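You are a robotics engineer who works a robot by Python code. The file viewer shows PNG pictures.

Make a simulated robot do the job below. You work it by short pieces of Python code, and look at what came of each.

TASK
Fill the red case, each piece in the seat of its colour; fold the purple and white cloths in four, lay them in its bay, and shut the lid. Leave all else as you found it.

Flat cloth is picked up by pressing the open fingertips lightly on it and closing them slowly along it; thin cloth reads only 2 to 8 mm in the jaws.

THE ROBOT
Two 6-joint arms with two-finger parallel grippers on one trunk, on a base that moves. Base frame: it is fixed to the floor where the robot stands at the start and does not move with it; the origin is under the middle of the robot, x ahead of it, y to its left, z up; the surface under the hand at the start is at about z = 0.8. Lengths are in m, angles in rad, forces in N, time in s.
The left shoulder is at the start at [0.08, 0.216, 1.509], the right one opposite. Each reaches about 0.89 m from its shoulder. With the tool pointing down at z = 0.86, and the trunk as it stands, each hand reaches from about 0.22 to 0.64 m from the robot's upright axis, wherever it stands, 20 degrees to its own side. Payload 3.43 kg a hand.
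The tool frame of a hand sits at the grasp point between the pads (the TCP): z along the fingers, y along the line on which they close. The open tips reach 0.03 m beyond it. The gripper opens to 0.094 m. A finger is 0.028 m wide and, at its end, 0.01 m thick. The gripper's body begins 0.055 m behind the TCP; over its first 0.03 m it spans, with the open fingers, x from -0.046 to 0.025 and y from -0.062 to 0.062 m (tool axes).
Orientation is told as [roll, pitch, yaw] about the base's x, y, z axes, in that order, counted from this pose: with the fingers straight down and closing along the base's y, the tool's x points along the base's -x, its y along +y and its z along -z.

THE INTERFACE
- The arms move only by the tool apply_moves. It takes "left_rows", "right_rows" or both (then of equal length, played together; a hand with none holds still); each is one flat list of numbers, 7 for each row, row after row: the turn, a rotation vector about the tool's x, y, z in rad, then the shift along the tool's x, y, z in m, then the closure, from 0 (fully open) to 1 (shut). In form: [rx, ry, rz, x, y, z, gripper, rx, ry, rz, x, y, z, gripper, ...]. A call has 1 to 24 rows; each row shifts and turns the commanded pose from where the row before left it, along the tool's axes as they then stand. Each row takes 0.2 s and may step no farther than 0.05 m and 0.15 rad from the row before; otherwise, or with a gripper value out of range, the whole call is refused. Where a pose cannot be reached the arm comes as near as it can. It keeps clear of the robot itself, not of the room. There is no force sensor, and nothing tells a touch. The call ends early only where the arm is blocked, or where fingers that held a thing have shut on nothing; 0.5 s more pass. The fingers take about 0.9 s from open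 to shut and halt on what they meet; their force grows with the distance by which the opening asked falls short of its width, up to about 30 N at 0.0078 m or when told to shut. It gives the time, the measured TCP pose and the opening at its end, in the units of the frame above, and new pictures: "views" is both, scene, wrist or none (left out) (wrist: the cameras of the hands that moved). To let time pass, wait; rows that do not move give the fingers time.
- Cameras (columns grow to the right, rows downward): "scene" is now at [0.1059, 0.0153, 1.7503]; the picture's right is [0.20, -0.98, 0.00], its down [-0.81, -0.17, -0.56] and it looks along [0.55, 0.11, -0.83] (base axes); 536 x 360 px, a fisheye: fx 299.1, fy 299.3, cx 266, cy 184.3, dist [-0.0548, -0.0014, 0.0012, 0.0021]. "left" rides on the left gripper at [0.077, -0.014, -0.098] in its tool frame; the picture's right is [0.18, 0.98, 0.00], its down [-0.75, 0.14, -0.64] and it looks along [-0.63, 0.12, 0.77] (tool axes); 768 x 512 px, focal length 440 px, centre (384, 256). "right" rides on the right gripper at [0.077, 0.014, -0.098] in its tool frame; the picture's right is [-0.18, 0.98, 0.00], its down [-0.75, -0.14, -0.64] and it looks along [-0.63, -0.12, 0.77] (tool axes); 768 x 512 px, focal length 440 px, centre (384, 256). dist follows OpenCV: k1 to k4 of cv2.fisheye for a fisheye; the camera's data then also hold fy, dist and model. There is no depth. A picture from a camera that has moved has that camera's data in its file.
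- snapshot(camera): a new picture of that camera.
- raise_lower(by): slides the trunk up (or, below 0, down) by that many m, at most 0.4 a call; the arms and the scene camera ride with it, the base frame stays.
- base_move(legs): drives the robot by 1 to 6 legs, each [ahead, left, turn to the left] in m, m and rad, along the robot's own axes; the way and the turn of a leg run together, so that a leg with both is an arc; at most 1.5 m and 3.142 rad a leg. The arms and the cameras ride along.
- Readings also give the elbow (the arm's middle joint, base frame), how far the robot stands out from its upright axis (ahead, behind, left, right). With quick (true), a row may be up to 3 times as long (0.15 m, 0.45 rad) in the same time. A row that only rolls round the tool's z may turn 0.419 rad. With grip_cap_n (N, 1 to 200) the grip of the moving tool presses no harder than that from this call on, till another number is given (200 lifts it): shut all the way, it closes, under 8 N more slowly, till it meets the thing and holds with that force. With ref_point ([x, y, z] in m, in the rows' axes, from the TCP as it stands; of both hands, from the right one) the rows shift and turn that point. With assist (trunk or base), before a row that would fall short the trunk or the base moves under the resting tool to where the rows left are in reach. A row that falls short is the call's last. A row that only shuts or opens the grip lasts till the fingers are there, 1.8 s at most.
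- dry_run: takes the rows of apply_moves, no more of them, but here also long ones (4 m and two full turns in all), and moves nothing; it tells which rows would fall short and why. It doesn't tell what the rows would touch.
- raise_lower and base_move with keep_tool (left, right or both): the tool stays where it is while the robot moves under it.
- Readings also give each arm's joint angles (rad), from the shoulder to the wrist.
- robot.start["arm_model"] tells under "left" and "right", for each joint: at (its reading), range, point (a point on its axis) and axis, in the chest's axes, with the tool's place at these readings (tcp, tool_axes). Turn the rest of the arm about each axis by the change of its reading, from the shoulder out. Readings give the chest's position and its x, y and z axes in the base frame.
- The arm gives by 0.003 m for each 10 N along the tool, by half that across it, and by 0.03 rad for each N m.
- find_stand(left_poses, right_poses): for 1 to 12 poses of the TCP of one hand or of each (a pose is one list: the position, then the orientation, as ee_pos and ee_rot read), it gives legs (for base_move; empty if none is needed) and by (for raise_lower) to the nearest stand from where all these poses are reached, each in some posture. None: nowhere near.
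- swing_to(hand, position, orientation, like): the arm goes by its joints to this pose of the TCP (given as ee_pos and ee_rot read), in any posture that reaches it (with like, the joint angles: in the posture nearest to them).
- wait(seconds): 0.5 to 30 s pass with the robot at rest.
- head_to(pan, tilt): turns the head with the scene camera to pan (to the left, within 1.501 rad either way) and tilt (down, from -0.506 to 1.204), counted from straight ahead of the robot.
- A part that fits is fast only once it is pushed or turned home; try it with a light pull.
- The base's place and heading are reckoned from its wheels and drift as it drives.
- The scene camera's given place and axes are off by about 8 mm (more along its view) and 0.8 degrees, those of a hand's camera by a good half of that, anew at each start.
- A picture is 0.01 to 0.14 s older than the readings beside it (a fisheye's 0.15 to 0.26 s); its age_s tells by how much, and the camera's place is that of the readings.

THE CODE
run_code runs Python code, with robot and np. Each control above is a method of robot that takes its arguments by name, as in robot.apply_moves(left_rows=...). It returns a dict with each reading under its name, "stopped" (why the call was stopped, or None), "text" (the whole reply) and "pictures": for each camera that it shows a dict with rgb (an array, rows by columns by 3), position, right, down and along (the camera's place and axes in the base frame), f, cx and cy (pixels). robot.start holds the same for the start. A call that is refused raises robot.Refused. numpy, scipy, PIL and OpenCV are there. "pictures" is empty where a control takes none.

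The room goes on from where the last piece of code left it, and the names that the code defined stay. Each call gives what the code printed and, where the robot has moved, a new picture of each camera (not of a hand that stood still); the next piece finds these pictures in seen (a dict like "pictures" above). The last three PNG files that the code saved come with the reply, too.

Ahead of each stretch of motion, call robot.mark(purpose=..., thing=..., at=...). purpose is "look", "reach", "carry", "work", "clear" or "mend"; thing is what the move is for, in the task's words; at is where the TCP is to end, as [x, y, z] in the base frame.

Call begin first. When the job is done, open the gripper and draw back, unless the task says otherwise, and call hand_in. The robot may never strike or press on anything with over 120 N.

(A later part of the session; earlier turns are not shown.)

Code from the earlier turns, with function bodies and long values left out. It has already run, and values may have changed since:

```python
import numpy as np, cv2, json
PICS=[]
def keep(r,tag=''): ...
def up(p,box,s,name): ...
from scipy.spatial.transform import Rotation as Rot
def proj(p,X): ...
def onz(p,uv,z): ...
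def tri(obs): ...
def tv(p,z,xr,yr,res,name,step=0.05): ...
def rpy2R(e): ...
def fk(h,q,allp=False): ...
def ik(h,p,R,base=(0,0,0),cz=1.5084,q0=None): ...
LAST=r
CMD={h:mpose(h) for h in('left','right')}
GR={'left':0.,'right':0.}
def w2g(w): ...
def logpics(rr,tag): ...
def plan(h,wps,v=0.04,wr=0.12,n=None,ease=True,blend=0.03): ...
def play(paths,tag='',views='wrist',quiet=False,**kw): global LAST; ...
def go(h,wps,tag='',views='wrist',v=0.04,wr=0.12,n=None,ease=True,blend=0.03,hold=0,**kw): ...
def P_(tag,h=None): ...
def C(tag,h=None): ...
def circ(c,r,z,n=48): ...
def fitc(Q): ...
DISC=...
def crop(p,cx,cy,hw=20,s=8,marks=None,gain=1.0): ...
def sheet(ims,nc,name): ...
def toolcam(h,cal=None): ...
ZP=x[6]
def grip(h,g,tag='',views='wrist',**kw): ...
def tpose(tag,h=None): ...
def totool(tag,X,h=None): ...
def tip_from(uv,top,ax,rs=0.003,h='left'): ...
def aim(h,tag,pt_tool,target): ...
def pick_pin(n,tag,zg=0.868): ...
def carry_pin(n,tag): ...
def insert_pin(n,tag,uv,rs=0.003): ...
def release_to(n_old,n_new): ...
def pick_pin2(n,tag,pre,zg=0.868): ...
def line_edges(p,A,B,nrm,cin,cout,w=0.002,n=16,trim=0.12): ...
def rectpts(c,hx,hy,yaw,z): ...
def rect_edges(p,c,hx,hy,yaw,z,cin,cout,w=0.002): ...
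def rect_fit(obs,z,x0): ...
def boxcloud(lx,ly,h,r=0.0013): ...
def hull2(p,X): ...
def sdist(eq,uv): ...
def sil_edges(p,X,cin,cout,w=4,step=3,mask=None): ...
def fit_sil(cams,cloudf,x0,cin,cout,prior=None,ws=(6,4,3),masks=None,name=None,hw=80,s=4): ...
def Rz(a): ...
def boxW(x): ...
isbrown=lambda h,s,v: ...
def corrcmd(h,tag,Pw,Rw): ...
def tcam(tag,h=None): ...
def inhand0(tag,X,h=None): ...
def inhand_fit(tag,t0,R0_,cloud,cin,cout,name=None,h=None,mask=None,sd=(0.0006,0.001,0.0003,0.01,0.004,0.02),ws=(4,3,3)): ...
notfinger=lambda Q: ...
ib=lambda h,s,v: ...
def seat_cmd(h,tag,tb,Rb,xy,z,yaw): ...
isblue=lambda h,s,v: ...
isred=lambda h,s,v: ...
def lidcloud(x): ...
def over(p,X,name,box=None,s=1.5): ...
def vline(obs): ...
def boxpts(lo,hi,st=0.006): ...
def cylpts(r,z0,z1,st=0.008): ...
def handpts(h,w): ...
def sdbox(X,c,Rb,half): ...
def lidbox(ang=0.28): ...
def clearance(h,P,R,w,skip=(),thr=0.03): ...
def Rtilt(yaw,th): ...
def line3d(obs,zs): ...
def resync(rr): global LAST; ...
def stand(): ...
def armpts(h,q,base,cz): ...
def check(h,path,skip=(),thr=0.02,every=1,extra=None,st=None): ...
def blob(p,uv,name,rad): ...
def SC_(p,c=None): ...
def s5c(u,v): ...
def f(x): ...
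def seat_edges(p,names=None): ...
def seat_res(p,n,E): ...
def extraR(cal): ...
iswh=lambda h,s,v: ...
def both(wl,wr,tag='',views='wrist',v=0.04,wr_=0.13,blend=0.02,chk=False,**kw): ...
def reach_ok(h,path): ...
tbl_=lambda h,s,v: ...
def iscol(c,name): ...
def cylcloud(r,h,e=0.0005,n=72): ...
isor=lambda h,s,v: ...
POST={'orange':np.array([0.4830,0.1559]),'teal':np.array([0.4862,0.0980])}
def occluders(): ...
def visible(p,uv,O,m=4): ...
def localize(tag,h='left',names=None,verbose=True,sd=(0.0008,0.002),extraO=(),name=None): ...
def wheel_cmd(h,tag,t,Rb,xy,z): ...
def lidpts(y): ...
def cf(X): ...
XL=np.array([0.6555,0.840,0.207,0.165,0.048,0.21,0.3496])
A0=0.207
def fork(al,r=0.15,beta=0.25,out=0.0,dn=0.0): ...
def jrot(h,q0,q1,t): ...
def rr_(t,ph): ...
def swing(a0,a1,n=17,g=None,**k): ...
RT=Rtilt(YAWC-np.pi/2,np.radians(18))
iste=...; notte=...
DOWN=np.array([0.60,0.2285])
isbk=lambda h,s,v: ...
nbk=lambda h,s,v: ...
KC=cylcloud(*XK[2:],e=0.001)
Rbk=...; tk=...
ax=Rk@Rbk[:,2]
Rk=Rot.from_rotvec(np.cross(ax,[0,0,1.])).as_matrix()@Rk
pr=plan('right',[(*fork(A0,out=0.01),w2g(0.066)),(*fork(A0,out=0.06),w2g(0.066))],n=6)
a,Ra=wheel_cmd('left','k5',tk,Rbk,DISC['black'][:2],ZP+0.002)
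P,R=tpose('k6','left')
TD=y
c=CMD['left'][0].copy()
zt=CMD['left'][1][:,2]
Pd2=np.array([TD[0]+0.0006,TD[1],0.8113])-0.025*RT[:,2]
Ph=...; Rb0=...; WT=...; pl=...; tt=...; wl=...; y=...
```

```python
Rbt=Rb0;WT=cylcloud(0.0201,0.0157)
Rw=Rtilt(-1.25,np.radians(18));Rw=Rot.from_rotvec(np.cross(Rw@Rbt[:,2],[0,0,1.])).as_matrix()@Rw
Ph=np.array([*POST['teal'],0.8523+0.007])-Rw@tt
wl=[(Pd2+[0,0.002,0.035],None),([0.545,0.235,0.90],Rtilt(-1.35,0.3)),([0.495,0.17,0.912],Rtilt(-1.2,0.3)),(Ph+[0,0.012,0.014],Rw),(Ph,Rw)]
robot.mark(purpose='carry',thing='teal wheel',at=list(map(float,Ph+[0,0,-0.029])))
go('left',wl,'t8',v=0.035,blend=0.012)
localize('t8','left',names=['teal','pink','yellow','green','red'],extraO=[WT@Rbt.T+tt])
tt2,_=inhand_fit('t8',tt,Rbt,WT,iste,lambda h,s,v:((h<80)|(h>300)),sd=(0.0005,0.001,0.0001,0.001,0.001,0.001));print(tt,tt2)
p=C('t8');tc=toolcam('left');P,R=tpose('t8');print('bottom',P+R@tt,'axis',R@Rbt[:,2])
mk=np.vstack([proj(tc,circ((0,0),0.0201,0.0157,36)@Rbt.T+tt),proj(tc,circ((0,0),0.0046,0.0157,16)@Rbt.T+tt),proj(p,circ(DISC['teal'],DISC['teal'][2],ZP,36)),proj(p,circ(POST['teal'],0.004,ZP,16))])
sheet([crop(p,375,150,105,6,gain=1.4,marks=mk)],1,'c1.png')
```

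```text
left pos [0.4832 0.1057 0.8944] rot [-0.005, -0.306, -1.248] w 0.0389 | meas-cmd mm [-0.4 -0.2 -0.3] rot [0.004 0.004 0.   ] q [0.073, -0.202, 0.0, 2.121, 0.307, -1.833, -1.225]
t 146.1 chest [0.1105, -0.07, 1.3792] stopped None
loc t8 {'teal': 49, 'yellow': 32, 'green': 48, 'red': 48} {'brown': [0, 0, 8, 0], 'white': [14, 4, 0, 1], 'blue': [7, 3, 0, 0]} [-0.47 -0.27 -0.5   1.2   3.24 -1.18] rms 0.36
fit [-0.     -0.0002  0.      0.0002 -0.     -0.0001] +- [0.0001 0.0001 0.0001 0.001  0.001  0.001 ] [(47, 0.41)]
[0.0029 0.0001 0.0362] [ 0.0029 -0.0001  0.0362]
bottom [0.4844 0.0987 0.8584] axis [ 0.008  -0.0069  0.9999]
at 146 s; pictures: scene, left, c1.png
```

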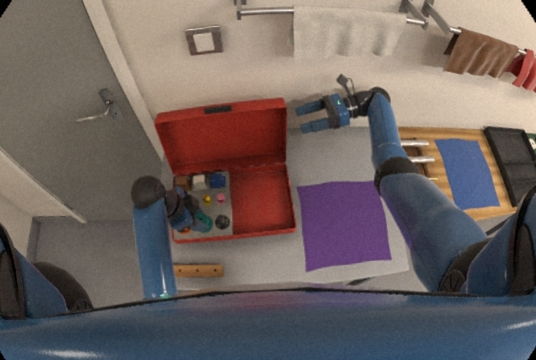

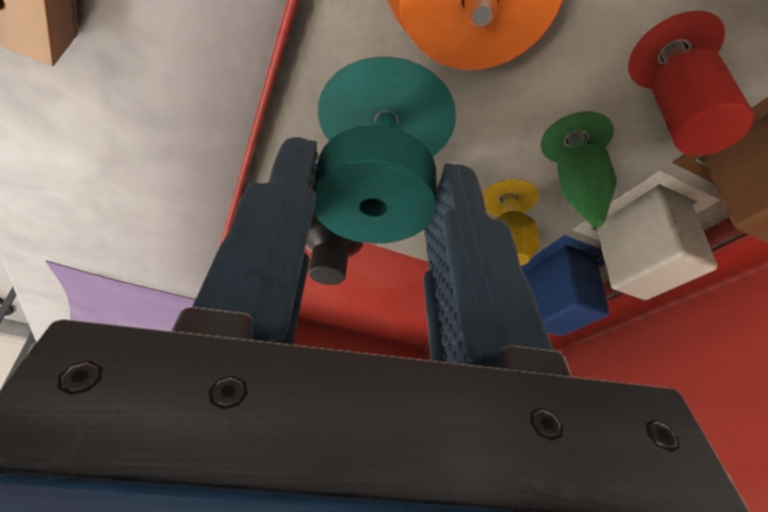

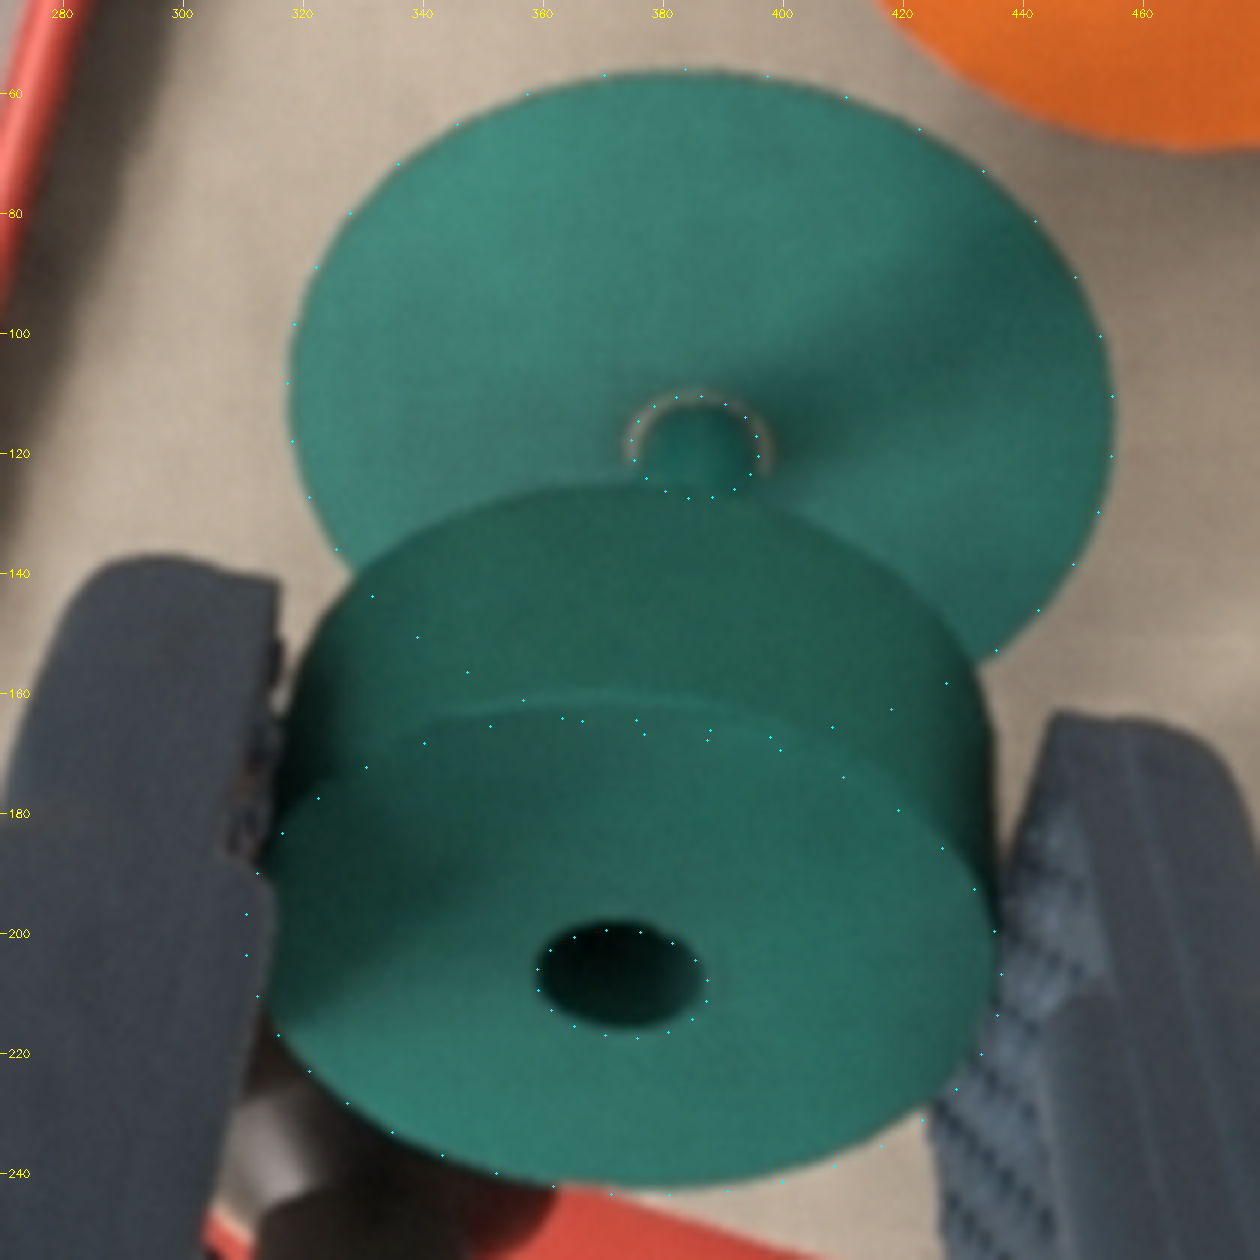

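```python
a,Ra=wheel_cmd('left','t8',tt+[0.0001,-0.0001,0],Rbt,POST['teal'],0.8548)
robot.mark(purpose='work',thing='teal wheel',at=list(map(float,a+[0,0,-0.026])))
rr=go('left',[(a,Ra),(a+[0,0,-0.007],None),(a+[0,0,-0.0265],None)],'t9',v=0.006,blend=0.002)
localize('t9','left',names=['teal','pink','yellow','green','red'],extraO=[WT@Rbt.T+tt]);P,R=tpose('t9');print('bottom at',P+R@tt)
s6=SC_(keep(robot.snapshot(camera='scene'),'s6')['pictures']['scene'])
tv(s6,0.801,(0.26,0.86),(-0.56,0.28),0.0006,'t0.png')
up(s6,(225,0,445,90),8,'s1.png')
```

```text
corr mm [ 1.67 -0.53 -3.66] [-0.0069 -0.008   0.    ]
left pos [0.4853 0.1052 0.8652] rot [0.0, -0.316, -1.251] w 0.0389 | meas-cmd mm [ 0.  -0.1  0.7] rot [ 0.003  0.004 -0.001] q [0.077, -0.218, 0.0, 2.039, 0.311, -1.733, -1.262]
t 147.6 chest [0.1105, -0.0702, 1.3792] stopped None
loc t9 {'teal': 16, 'yellow': 22, 'green': 49, 'red': 42} {'white': [11, 5, 0, 1], 'blue': [0, 4, 0, 0]} [-0.29 -0.11  0.2  -0.21  4.59 -2.44] rms 0.48
bottom at [0.487  0.0979 0.83  ]
at 148 s; pictures: scene, left, t0.png, s1.png
```

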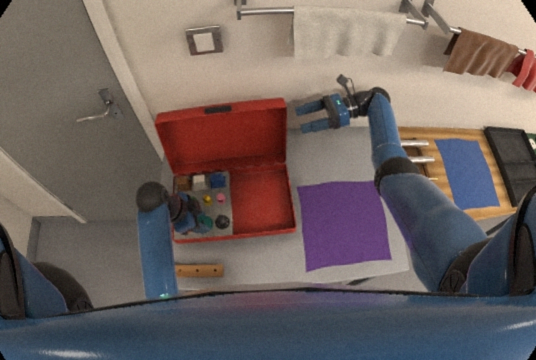

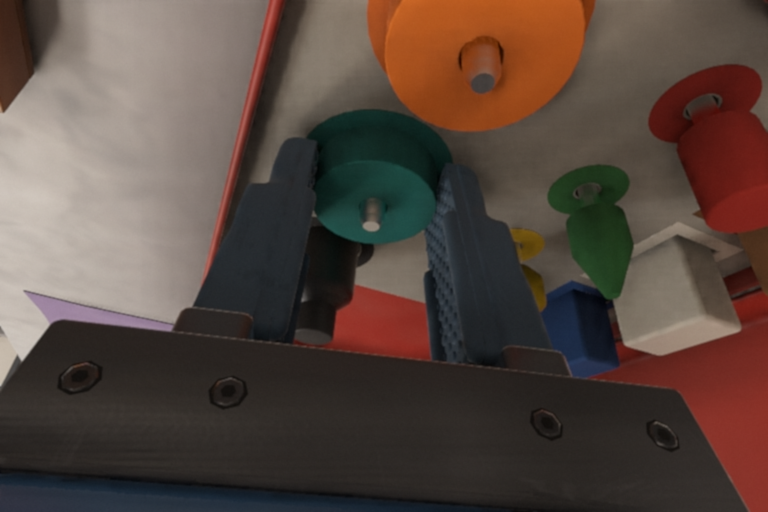

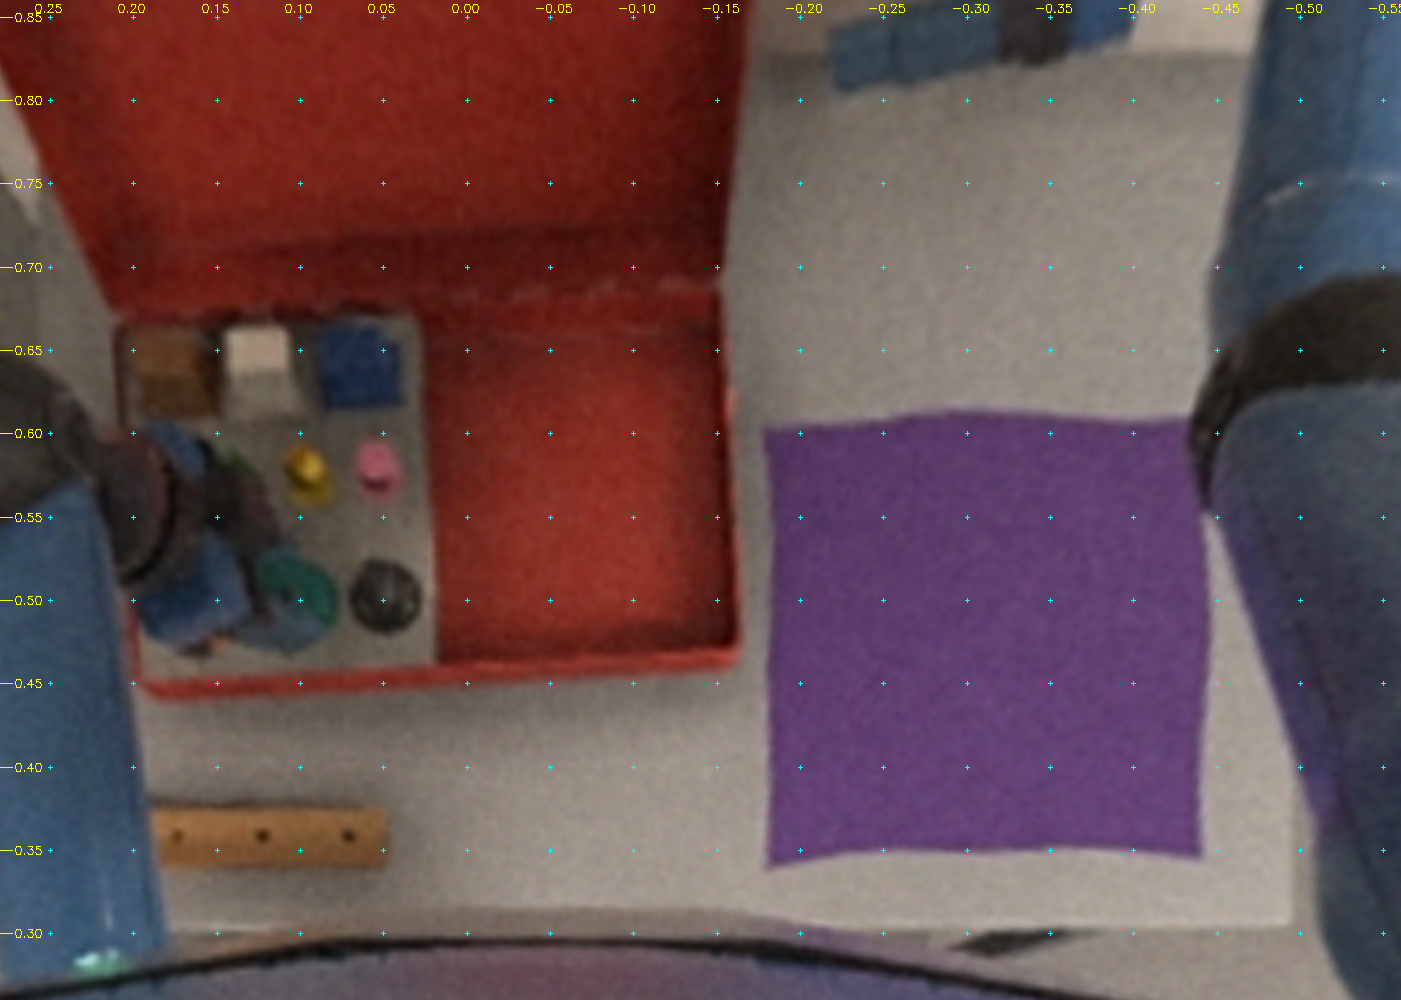

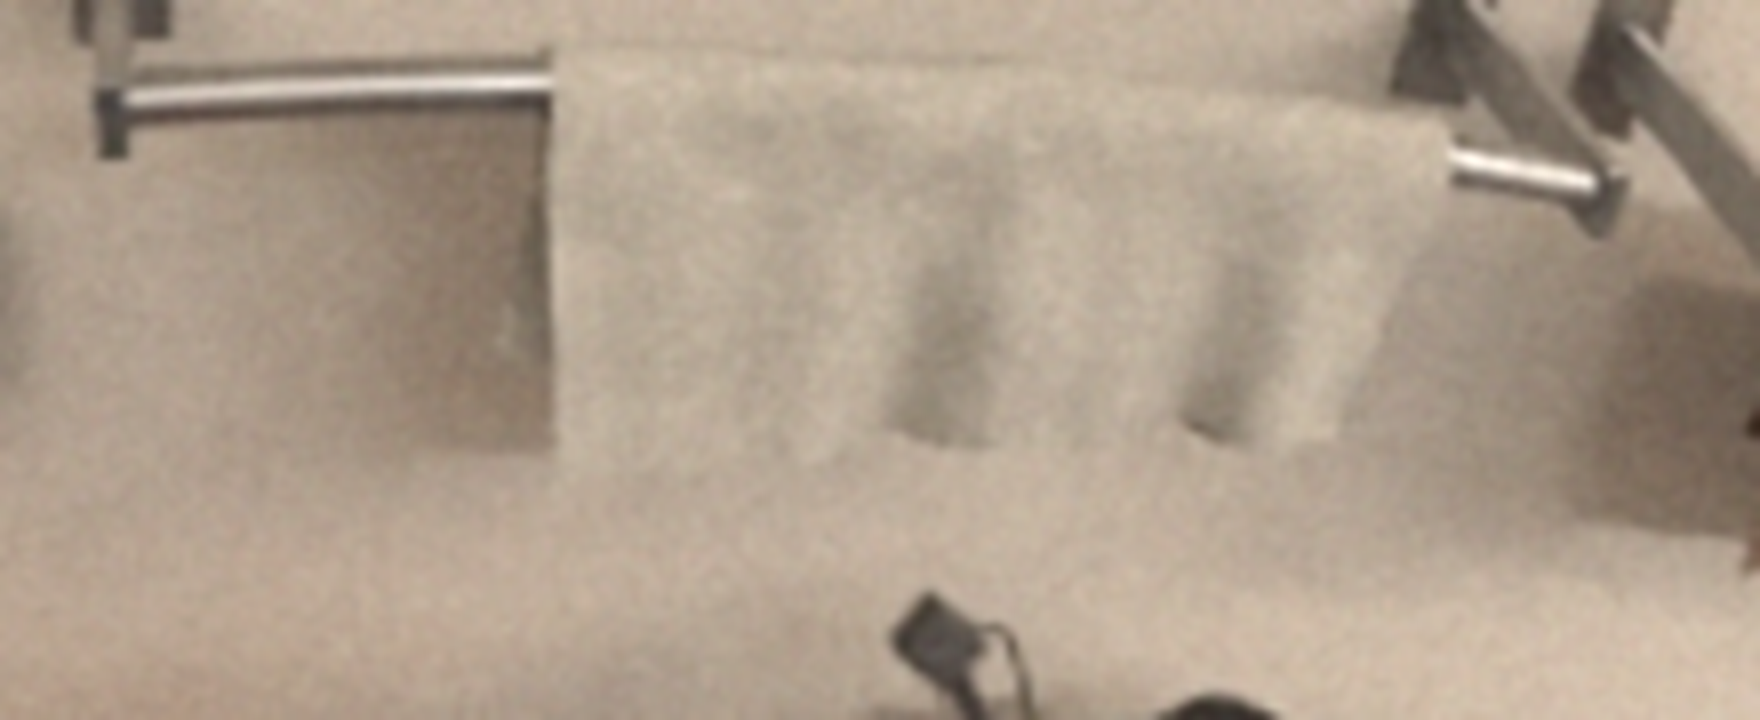

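```python
ST2=((0.07,-0.29,0),1.47)
YL=rpy2R([0,0,-np.pi/2]);YR=rpy2R([0,0,np.pi/2])
for h,R,pts in(('left',YL,[(0.585,-0.195,0.83),(0.47,-0.195,0.93),(0.37,-0.195,0.835),(0.35,-0.195,0.9),(0.64,-0.065,0.84),(0.6,-0.065,0.99),(0.48,-0.065,0.84)]),('right',YR,[(0.59,-0.425,0.83),(0.47,-0.425,0.93),(0.37,-0.425,0.835),(0.35,-0.425,0.9),(0.4,-0.2,0.835)])):
    print(h,[round(float(ik(h,p,R,*ST2,[0,0,0,1.7,0,-1.7,-1.5])[1]),3) for p in pts])
c=CMD['left'][0].copy();zt=CMD['left'][1][:,2]
q0=LAST['right_joint angles'];q1,e=ik('right',[0.60,-0.24,0.925],Rtilt(0.6,0.1),*stand(),[0,0.25,0,1.7,0,-1.9,-0.6]);print(q0,q1,e)
base,cz=stand()
def jpose(h,q):
    base,cz=stand();P,R=fk(h,q);return Rz(base[2])@P+[base[0],base[1],cz],Rz(base[2])@R
for t in np.linspace(0,1,6): print(jpose('right',np.array(q0)*(1-t)+q1*t)[0])
```

```text
left [0.0, 0.0, 0.0, 0.0, 0.0, 0.0, 0.0]
right [0.0, 0.0, 0.0, 0.0, 0.0]
[0.215, 0.693, 0.0, 0.703, 1.264, -1.838, 1.525] [-0.0835  0.1502  0.      1.8623  0.0523 -1.9251 -0.4931] 5.325705426320815e-09
[ 0.7219 -0.207   0.9834]
[ 0.6941 -0.1929  0.9448]
[ 0.6691 -0.1918  0.917 ]
[ 0.6466 -0.2009  0.9033]
[ 0.6245 -0.2177  0.9058]
[ 0.6   -0.24   0.925]
at 148 s; pictures: none, as the robot has not moved
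```

```python
robot.mark(purpose='clear',thing='teal wheel',at=list(map(float,c-0.04*zt+[0,0,0.008])))
grip('left',w2g(0.05),views='none',quiet=True)
wr=[([0.69,-0.225,0.96],jrot('right',q0,q1,0.2)),([0.655,-0.235,0.935],jrot('right',q0,q1,0.5)),([0.60,-0.24,0.925],jrot('right',q0,q1,1.0),w2g(0.045))]
pr=plan('right',wr,v=0.04,wr=0.138,blend=0.015)
pl=plan('left',[(c-0.04*zt+[0,0,0.008],None),([0.50,0.12,0.915],Rtilt(-1.4,0.15),w2g(0.045))],n=7)
check('right',pr,every=3,thr=0.03);print(reach_ok('left',pl))
if max(reach_ok('left',pl),reach_ok('right',pr))<0.002:
    play({'left':pl,'right':pr},'m1',views='both')
    robot.mark(purpose='reach',thing='purple cloth',at=[0.585,-0.195,0.83])
    rr=robot.raise_lower(by=0.09);resync(rr)
    rr=robot.base_move(legs=[[-0.04,-0.22,0.0]]);resync(rr);print(rr['text'])
    up(PICS[-1][2],(150,150,320,260),8,'s1.png')
```

```text
0 [ 0.718 -0.212  0.979]  [ 0.22  0.68  0.73  1.23 -1.85  1.47] {}
3 [ 0.695 -0.223  0.963]  [ 0.22  0.6   0.94  1.06 -1.92  1.19] {}
6 [ 0.676 -0.229  0.95 ]  [ 0.19  0.54  1.11  0.89 -1.98  0.89] {}
9 [ 0.659 -0.234  0.938]  [ 0.15  0.46  1.3   0.71 -2.    0.58] {}
11 [ 0.648 -0.236  0.934] ERR 0.003 [ 0.12  0.41  1.41  0.58 -2.01  0.37] {}
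12 [ 0.642 -0.236  0.933] ERR 0.007 [ 0.09  0.39  1.45  0.51 -2.01  0.26] {}
13 [ 0.636 -0.237  0.932] ERR 0.009 [ 0.07  0.36  1.51  0.44 -2.01  0.16] {}
14 [ 0.63  -0.237  0.93 ] ERR 0.009 [ 0.04  0.33  1.56  0.38 -2.01  0.05] {}
15 [ 0.624 -0.238  0.929] ERR 0.008 [ 0.02  0.3   1.62  0.31 -2.01 -0.06] {}
16 [ 0.618 -0.238  0.928] ERR 0.004 [-0.    0.27  1.69  0.24 -2.01 -0.17] {}
18 [ 0.606 -0.239  0.926]  [-0.06  0.2   1.8   0.11 -1.97 -0.38] {}
20 [ 0.6   -0.24   0.925]  [-0.08  0.15  1.86  0.05 -1.93 -0.49] {}
1.1135789589967757e-07
at 148 s; pictures: scene, left
```

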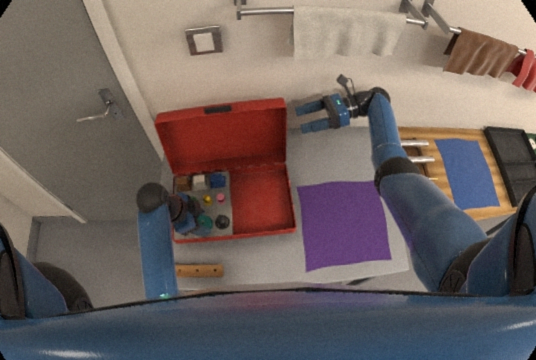

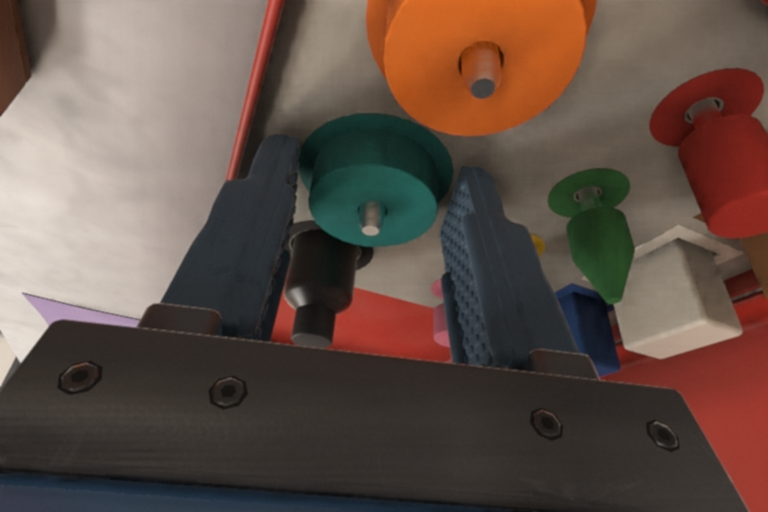

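```python
wr=[([0.69,-0.225,0.955],jrot('right',q0,q1,0.2)),([0.655,-0.235,0.918],jrot('right',q0,q1,0.5)),([0.60,-0.24,0.905],jrot('right',q0,q1,1.0),w2g(0.045))]
pr=plan('right',wr,v=0.04,wr=0.138,blend=0.015)
print(reach_ok('right',pr))
if max(reach_ok('left',pl),reach_ok('right',pr))<0.002:
    play({'left':pl,'right':pr},'m1',views='both')
    robot.mark(purpose='reach',thing='purple cloth',at=[0.585,-0.195,0.83])
    rr=robot.raise_lower(by=0.09);resync(rr)
    rr=robot.base_move(legs=[[-0.04,-0.22,0.0]]);resync(rr);print(rr['text'])
    up(PICS[-1][2],(150,150,320,260),8,'s1.png')
```

```text
4.906145428369546e-07
left pos [0.5002 0.1201 0.9144] rot [-0.002, -0.152, -1.398] w 0.0439 | meas-cmd mm [ 0.2  0.1 -0.6] rot [-0.002  0.002  0.002] q [0.021, -0.098, 0.0, 2.11, 0.164, -1.986, -1.347]
right pos [ 0.5985 -0.2409  0.9063] rot [0.003, -0.098, 0.595] w 0.0454 | meas-cmd mm [-1.5 -0.9  1.3] rot [ 0.001  0.003 -0.005] q [-0.089, 0.136, 0.0, 1.822, 0.052, -1.873, -0.492]
t 153.1 chest [0.1107, -0.0702, 1.3792] stopped None
clock: 157.2
left_ee_pos: [0.4584, -0.1065, 1.0046]
left_ee_rot: [-0.002, -0.15, -1.403]
left_width: 0.0439
left_joint angles: [0.021, -0.098, 0.0, 2.114, 0.164, -1.99, -1.347]
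left_elbow: [0.151, -0.079, 1.104]
right_ee_pos: [0.5554, -0.4679, 0.9959]
right_ee_rot: [0.005, -0.1, 0.59]
right_width: 0.0454
right_joint angles: [-0.089, 0.136, 0.0, 1.822, 0.052, -1.874, -0.49]
right_elbow: [0.232, -0.503, 1.114]
trunk travel left (down, up): [-0.8, 0.04]
robot x, y, heading: [0.0672, -0.2982, -0.012]
stands out: [0.53, 0.39, 0.37, 0.37]
chest position: [0.0681, -0.2958, 1.4682]
chest axes: [[1.0, -0.0074, -0.0001], [0.0074, 1.0, 0.0014], [0.0, -0.0014, 1.0]]
head pan, tilt: [-0.049, 1.1]
at 157 s; pictures: scene, right, left, s1.png
```

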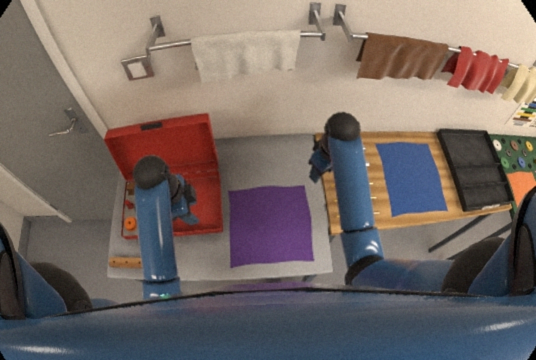

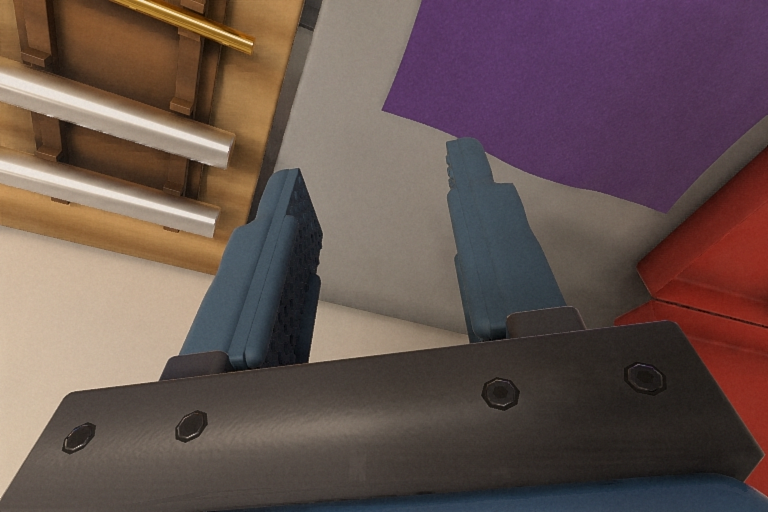

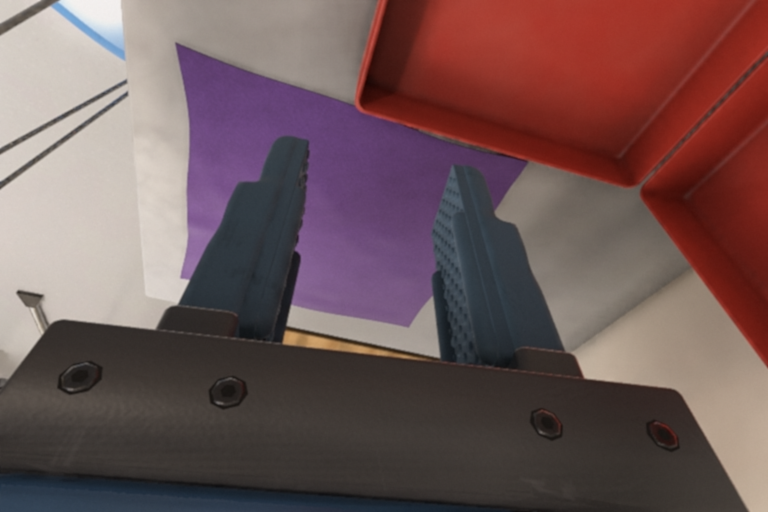

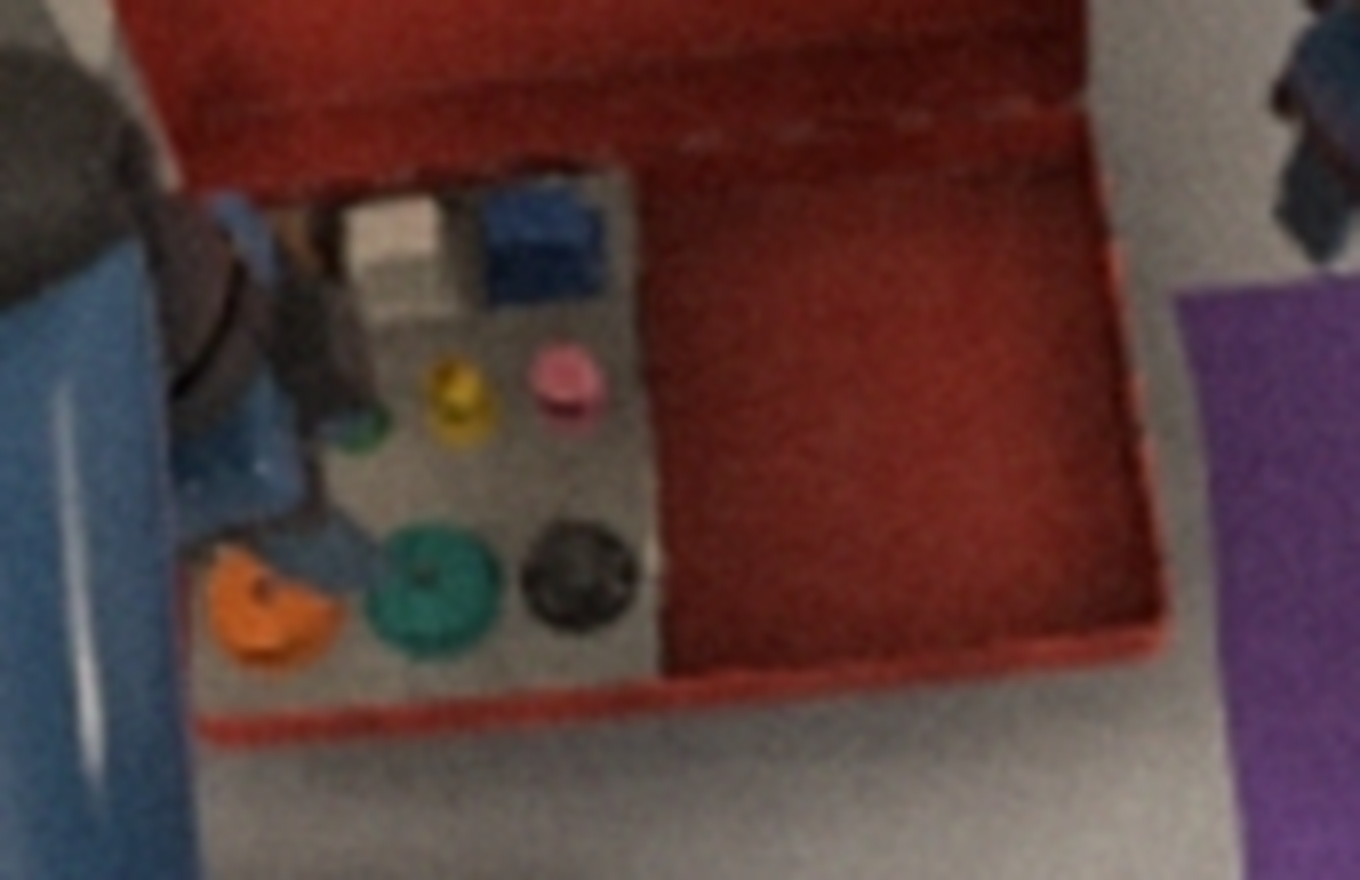

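```python
def look(tag,cams=('left','right','scene')):
    out={}
    for c in cams:
        rr=robot.snapshot(camera=c)
        if c=='scene': keep(rr,tag);out[c]=SC_(rr['pictures'][c])
        else: logpics(rr,tag);out[c]=C(tag,c)
    return out,rr
V,rr=look('c0');print(rr['text'])
if 'left_ee_pos' in rr: resync(rr)
pl_,pr_=V['left'],V['right']
sheet([crop(pl_,176,43,15,10),crop(pl_,528,161,15,10),crop(pl_,409,326,15,10),crop(pl_,181,277,15,10),crop(pr_,383,110,15,10),crop(pr_,666,212,15,10),crop(pl_,357,108,15,10),crop(pl_,632,187,15,10)],4,'c1.png')
sheet([over(pl_,lidcloud(XL),None,s=1.1),over(pr_,lidcloud(XL),None,s=1.1)],2,'c2.png')
tv(V['scene'],0.802,(0.26,0.86),(-0.56,0.1),0.0006,'t0.png')
```

```text
taken
at 157 s; pictures: c1.png, c2.png, t0.png
```

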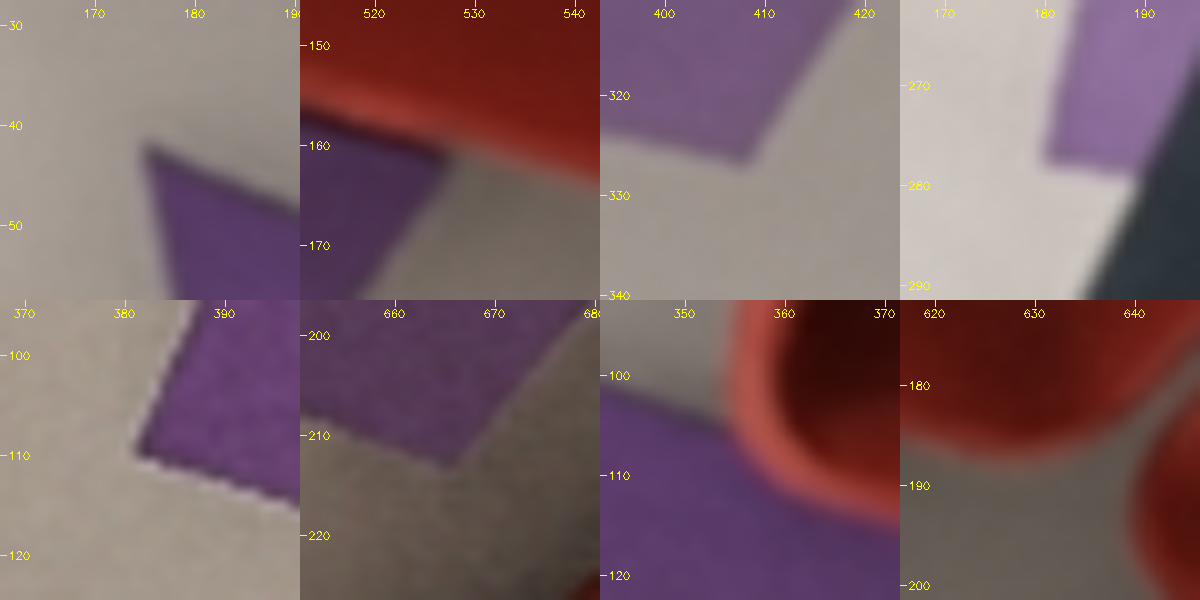

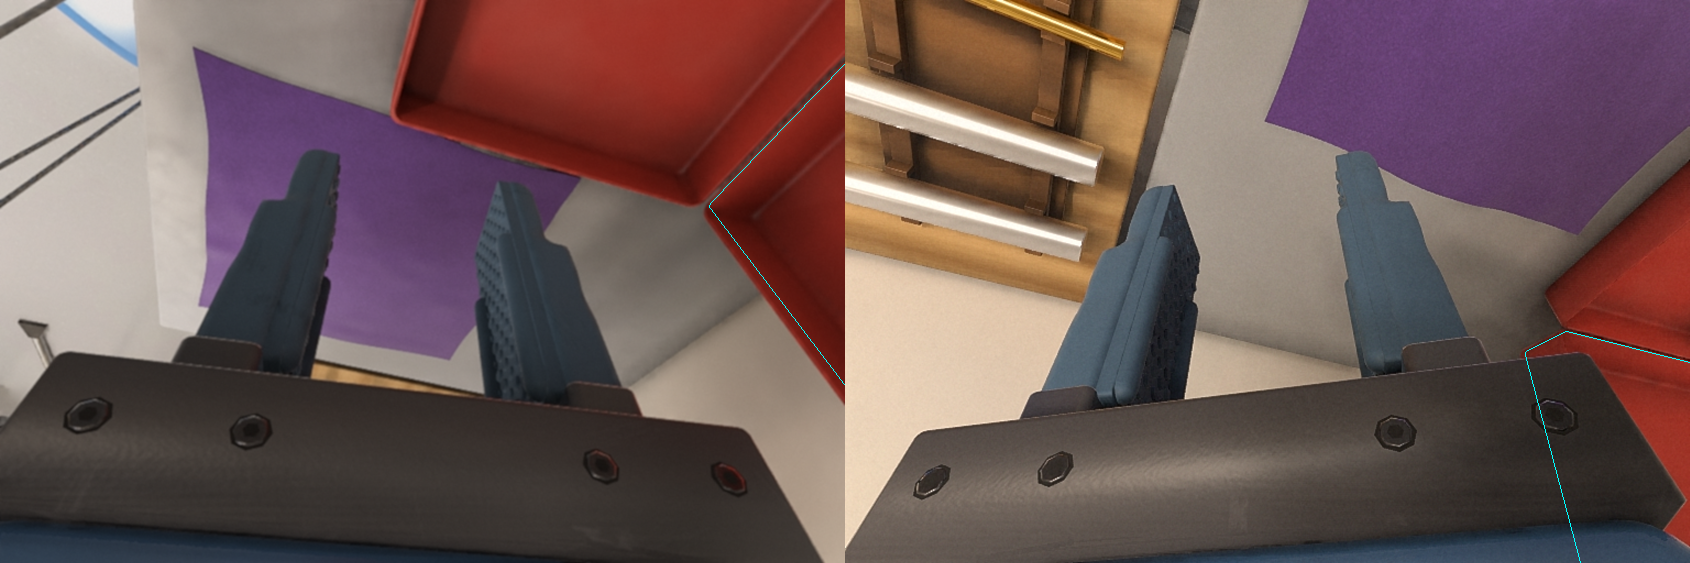

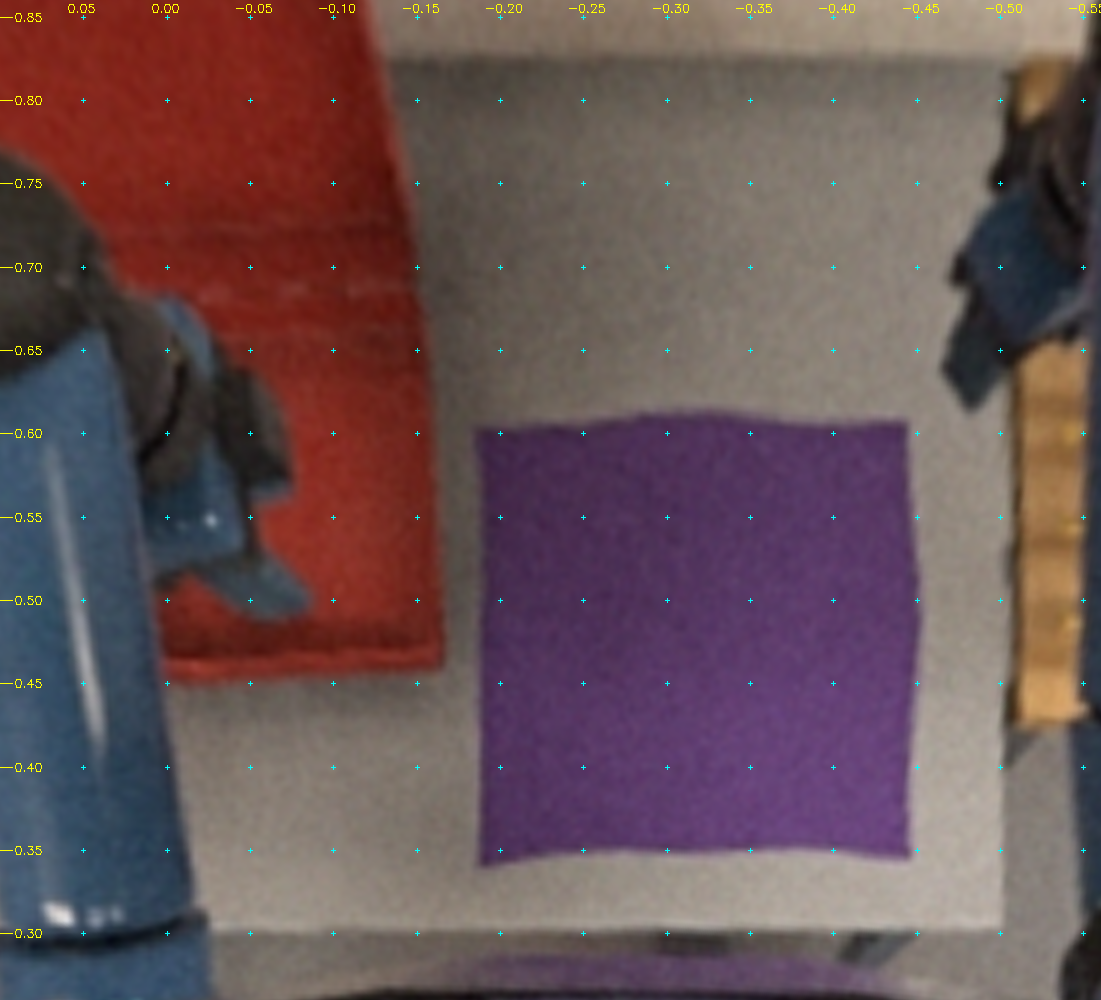

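```python
print('far right',tri([(pl_,(408.3,327.3)),(pr_,(381,110.3))]))
print('far left',tri([(pl_,(528.5,160.5)),(pr_,(665.8,213.5))]))
for z in(0.802,):print('NL',onz(pl_,(174.5,41.3),z),'NR',onz(pl_,(180,278),z),'FR',onz(pl_,(408.3,327.3),z),onz(pr_,(381,110.3),z),'FL',onz(pr_,(665.8,213.5),z))
print('case FR rim',cf(onz(pl_,(354,110),0.84)),'BR',cf(onz(pl_,(634,190),0.84)))
print('old views: FR',tri([(C('s1','right'),(257,129)),(C('s3','right'),(170.5,107)),(C('r2','right'),(116,88))]))
```

```text
far right (array([ 0.6082, -0.441 ,  0.8011]), array([0.0006, 0.0006]))
far left (array([ 0.6024, -0.1792,  0.8022]), array([0.0006, 0.0006]))
NL [ 0.339 -0.181  0.802] NR [ 0.3447 -0.4423  0.802 ] FR [ 0.6069 -0.4393  0.802 ] [ 0.6084 -0.4411  0.802 ] FL [ 0.6031 -0.1786  0.802 ]
case FR rim [ 0.4477 -0.1887  0.84  ] BR [ 0.6541 -0.1887  0.84  ]
old views: FR (array([ 0.6098, -0.4357,  0.7992]), array([0.0001, 0.0004, 0.0003]))
at 157 s; pictures: none, as the robot has not moved
```

```python
GL=np.array([0.577,-0.196,0.83]);GRt=np.array([0.582,-0.424,0.83])
robot.mark(purpose='reach',thing='purple cloth',at=list(map(float,GL)))
wl=[(GL+[-0.01,0.002,0.07],YL,w2g(0.04)),(GL+[0,0,0.025],YL),(GL+[0,0,0.006],YL)]
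wr=[(GRt+[-0.002,-0.003,0.07],rpy2R([0,0,1.4]),w2g(0.04)),(GRt+[0,0,0.025],YR),(GRt+[0,0,0.006],YR)]
PP=both(wl,wr,chk=3,v=0.035,blend=0.012)
if max(reach_ok(h,PP[h]) for h in PP)<0.001:
    for h,G,Y in(('left',GL,YL),('right',GRt,YR)): PP[h]+= [(G+[0,0,0.002],Y,w2g(0.04)),(G+[0,0,-0.001],Y,w2g(0.04))]
    play(PP,'c1',views='both')
    print(tpose('c1','left')[0],tpose('c1','right')[0])
```

```text
left
0 [ 0.468 -0.114  0.995]  [-0.03 -0.07  2.05  0.15 -1.96 -1.34] {}
3 [ 0.52  -0.156  0.946]  [-0.17  0.06  1.75  0.06 -1.8  -1.32] {}
6 [ 0.568 -0.194  0.893]  [-0.27  0.23  1.38 -0.   -1.61 -1.31] {}
9 [ 0.577 -0.196  0.836]  [-0.27  0.29  1.11 -0.   -1.4  -1.31] {'finger/table': 6}
right
0 [ 0.557 -0.465  0.988]  [-0.08  0.13  1.8   0.05 -1.86 -0.55] {}
3 [ 0.568 -0.446  0.945]  [-0.13  0.17  1.61  0.03 -1.75 -0.88] {}
6 [ 0.579 -0.428  0.901]  [-0.18  0.23  1.4   0.   -1.63 -1.2 ] {}
9 [ 0.582 -0.424  0.836]  [-0.19  0.28  1.13  0.   -1.41 -1.37] {'finger/table': 6}
left pos [ 0.5774 -0.1956  0.8318] rot [0.002, 0.0, -1.573] w 0.04 | meas-cmd mm [0.4 0.4 2.8] rot [-0.    -0.002 -0.002] q [-0.258, 0.29, 0.0, 1.096, 0.0, -1.382, -1.307]
right pos [ 0.5821 -0.4228  0.8319] rot [0.0, 0.002, 1.567] w 0.0396 | meas-cmd mm [0.1 1.2 2.9] rot [-0.002  0.    -0.004] q [-0.206, 0.293, 0.0, 1.089, -0.002, -1.384, -1.368]
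t 160.3 chest [0.0665, -0.2937, 1.4683] stopped None
[ 0.5768 -0.1948  0.8316] [ 0.5818 -0.4232  0.8322]
at 160 s; pictures: scene, right, left
```

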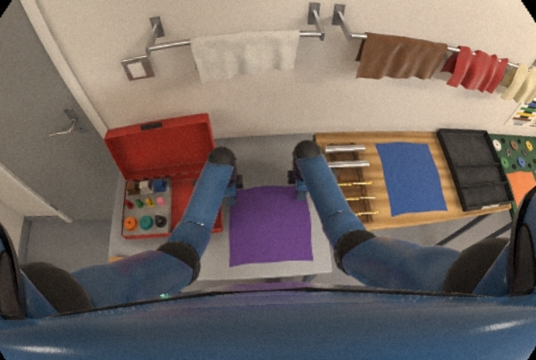

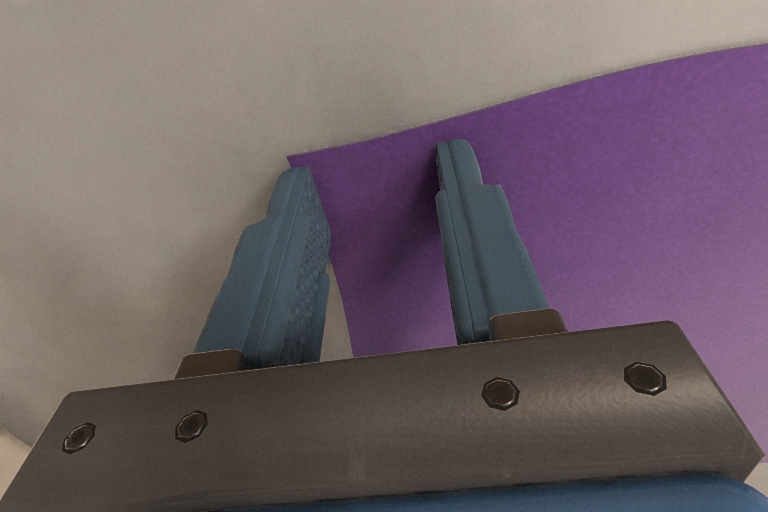

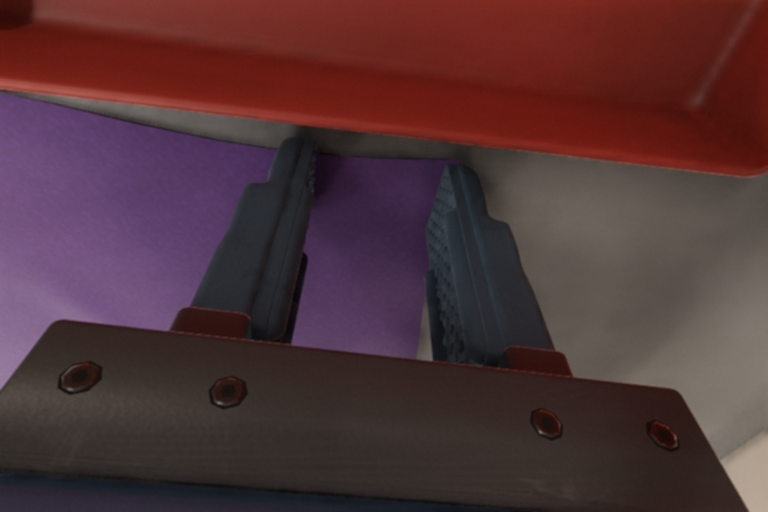

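```python
def pinch(spec,n=9,w1=0.0,tag='',views='both'):
    """spec: {hand: shift vector reached at the end}"""
    PP={}
    for h,d in spec.items():
        P,R=CMD[h];g0=GR[h]
        PP[h]=[(P+np.array(d)*(i+1)/n,R,g0+(w2g(w1)-g0)*(i+1)/n) for i in range(n)]
        PP[h]+=[PP[h][-1]]*2
    return play(PP,tag,views)
robot.mark(purpose='work',thing='purple cloth',at=list(map(float,GL+[-0.017,0,0])))
rr=pinch({'left':[-0.017,0,0.0008],'right':[-0.017,0,0.0008]},tag='c2')
sheet([crop(P_('c2',h),380,190,100,4,gain=1.5) for h in('left','right')],2,'c1.png')
```

```text
left pos [ 0.5613 -0.1953  0.8318] rot [0.007, -0.005, -1.574] w 0.0029 | meas-cmd mm [1.3 0.7 2. ] rot [-0.005 -0.007 -0.003] q [-0.267, 0.23, 0.0, 1.18, 0.003, -1.401, -1.3]
right pos [ 0.5661 -0.4227  0.832 ] rot [-0.005, 0.002, 1.573] w 0.0025 | meas-cmd mm [1.1 1.3 2.2] rot [-0.002 -0.005  0.002] q [-0.213, 0.236, 0.0, 1.173, -0.002, -1.403, -1.367]
t 162.6 chest [0.0674, -0.2937, 1.4682] stopped None
at 163 s; pictures: scene, right, left, c1.png
```

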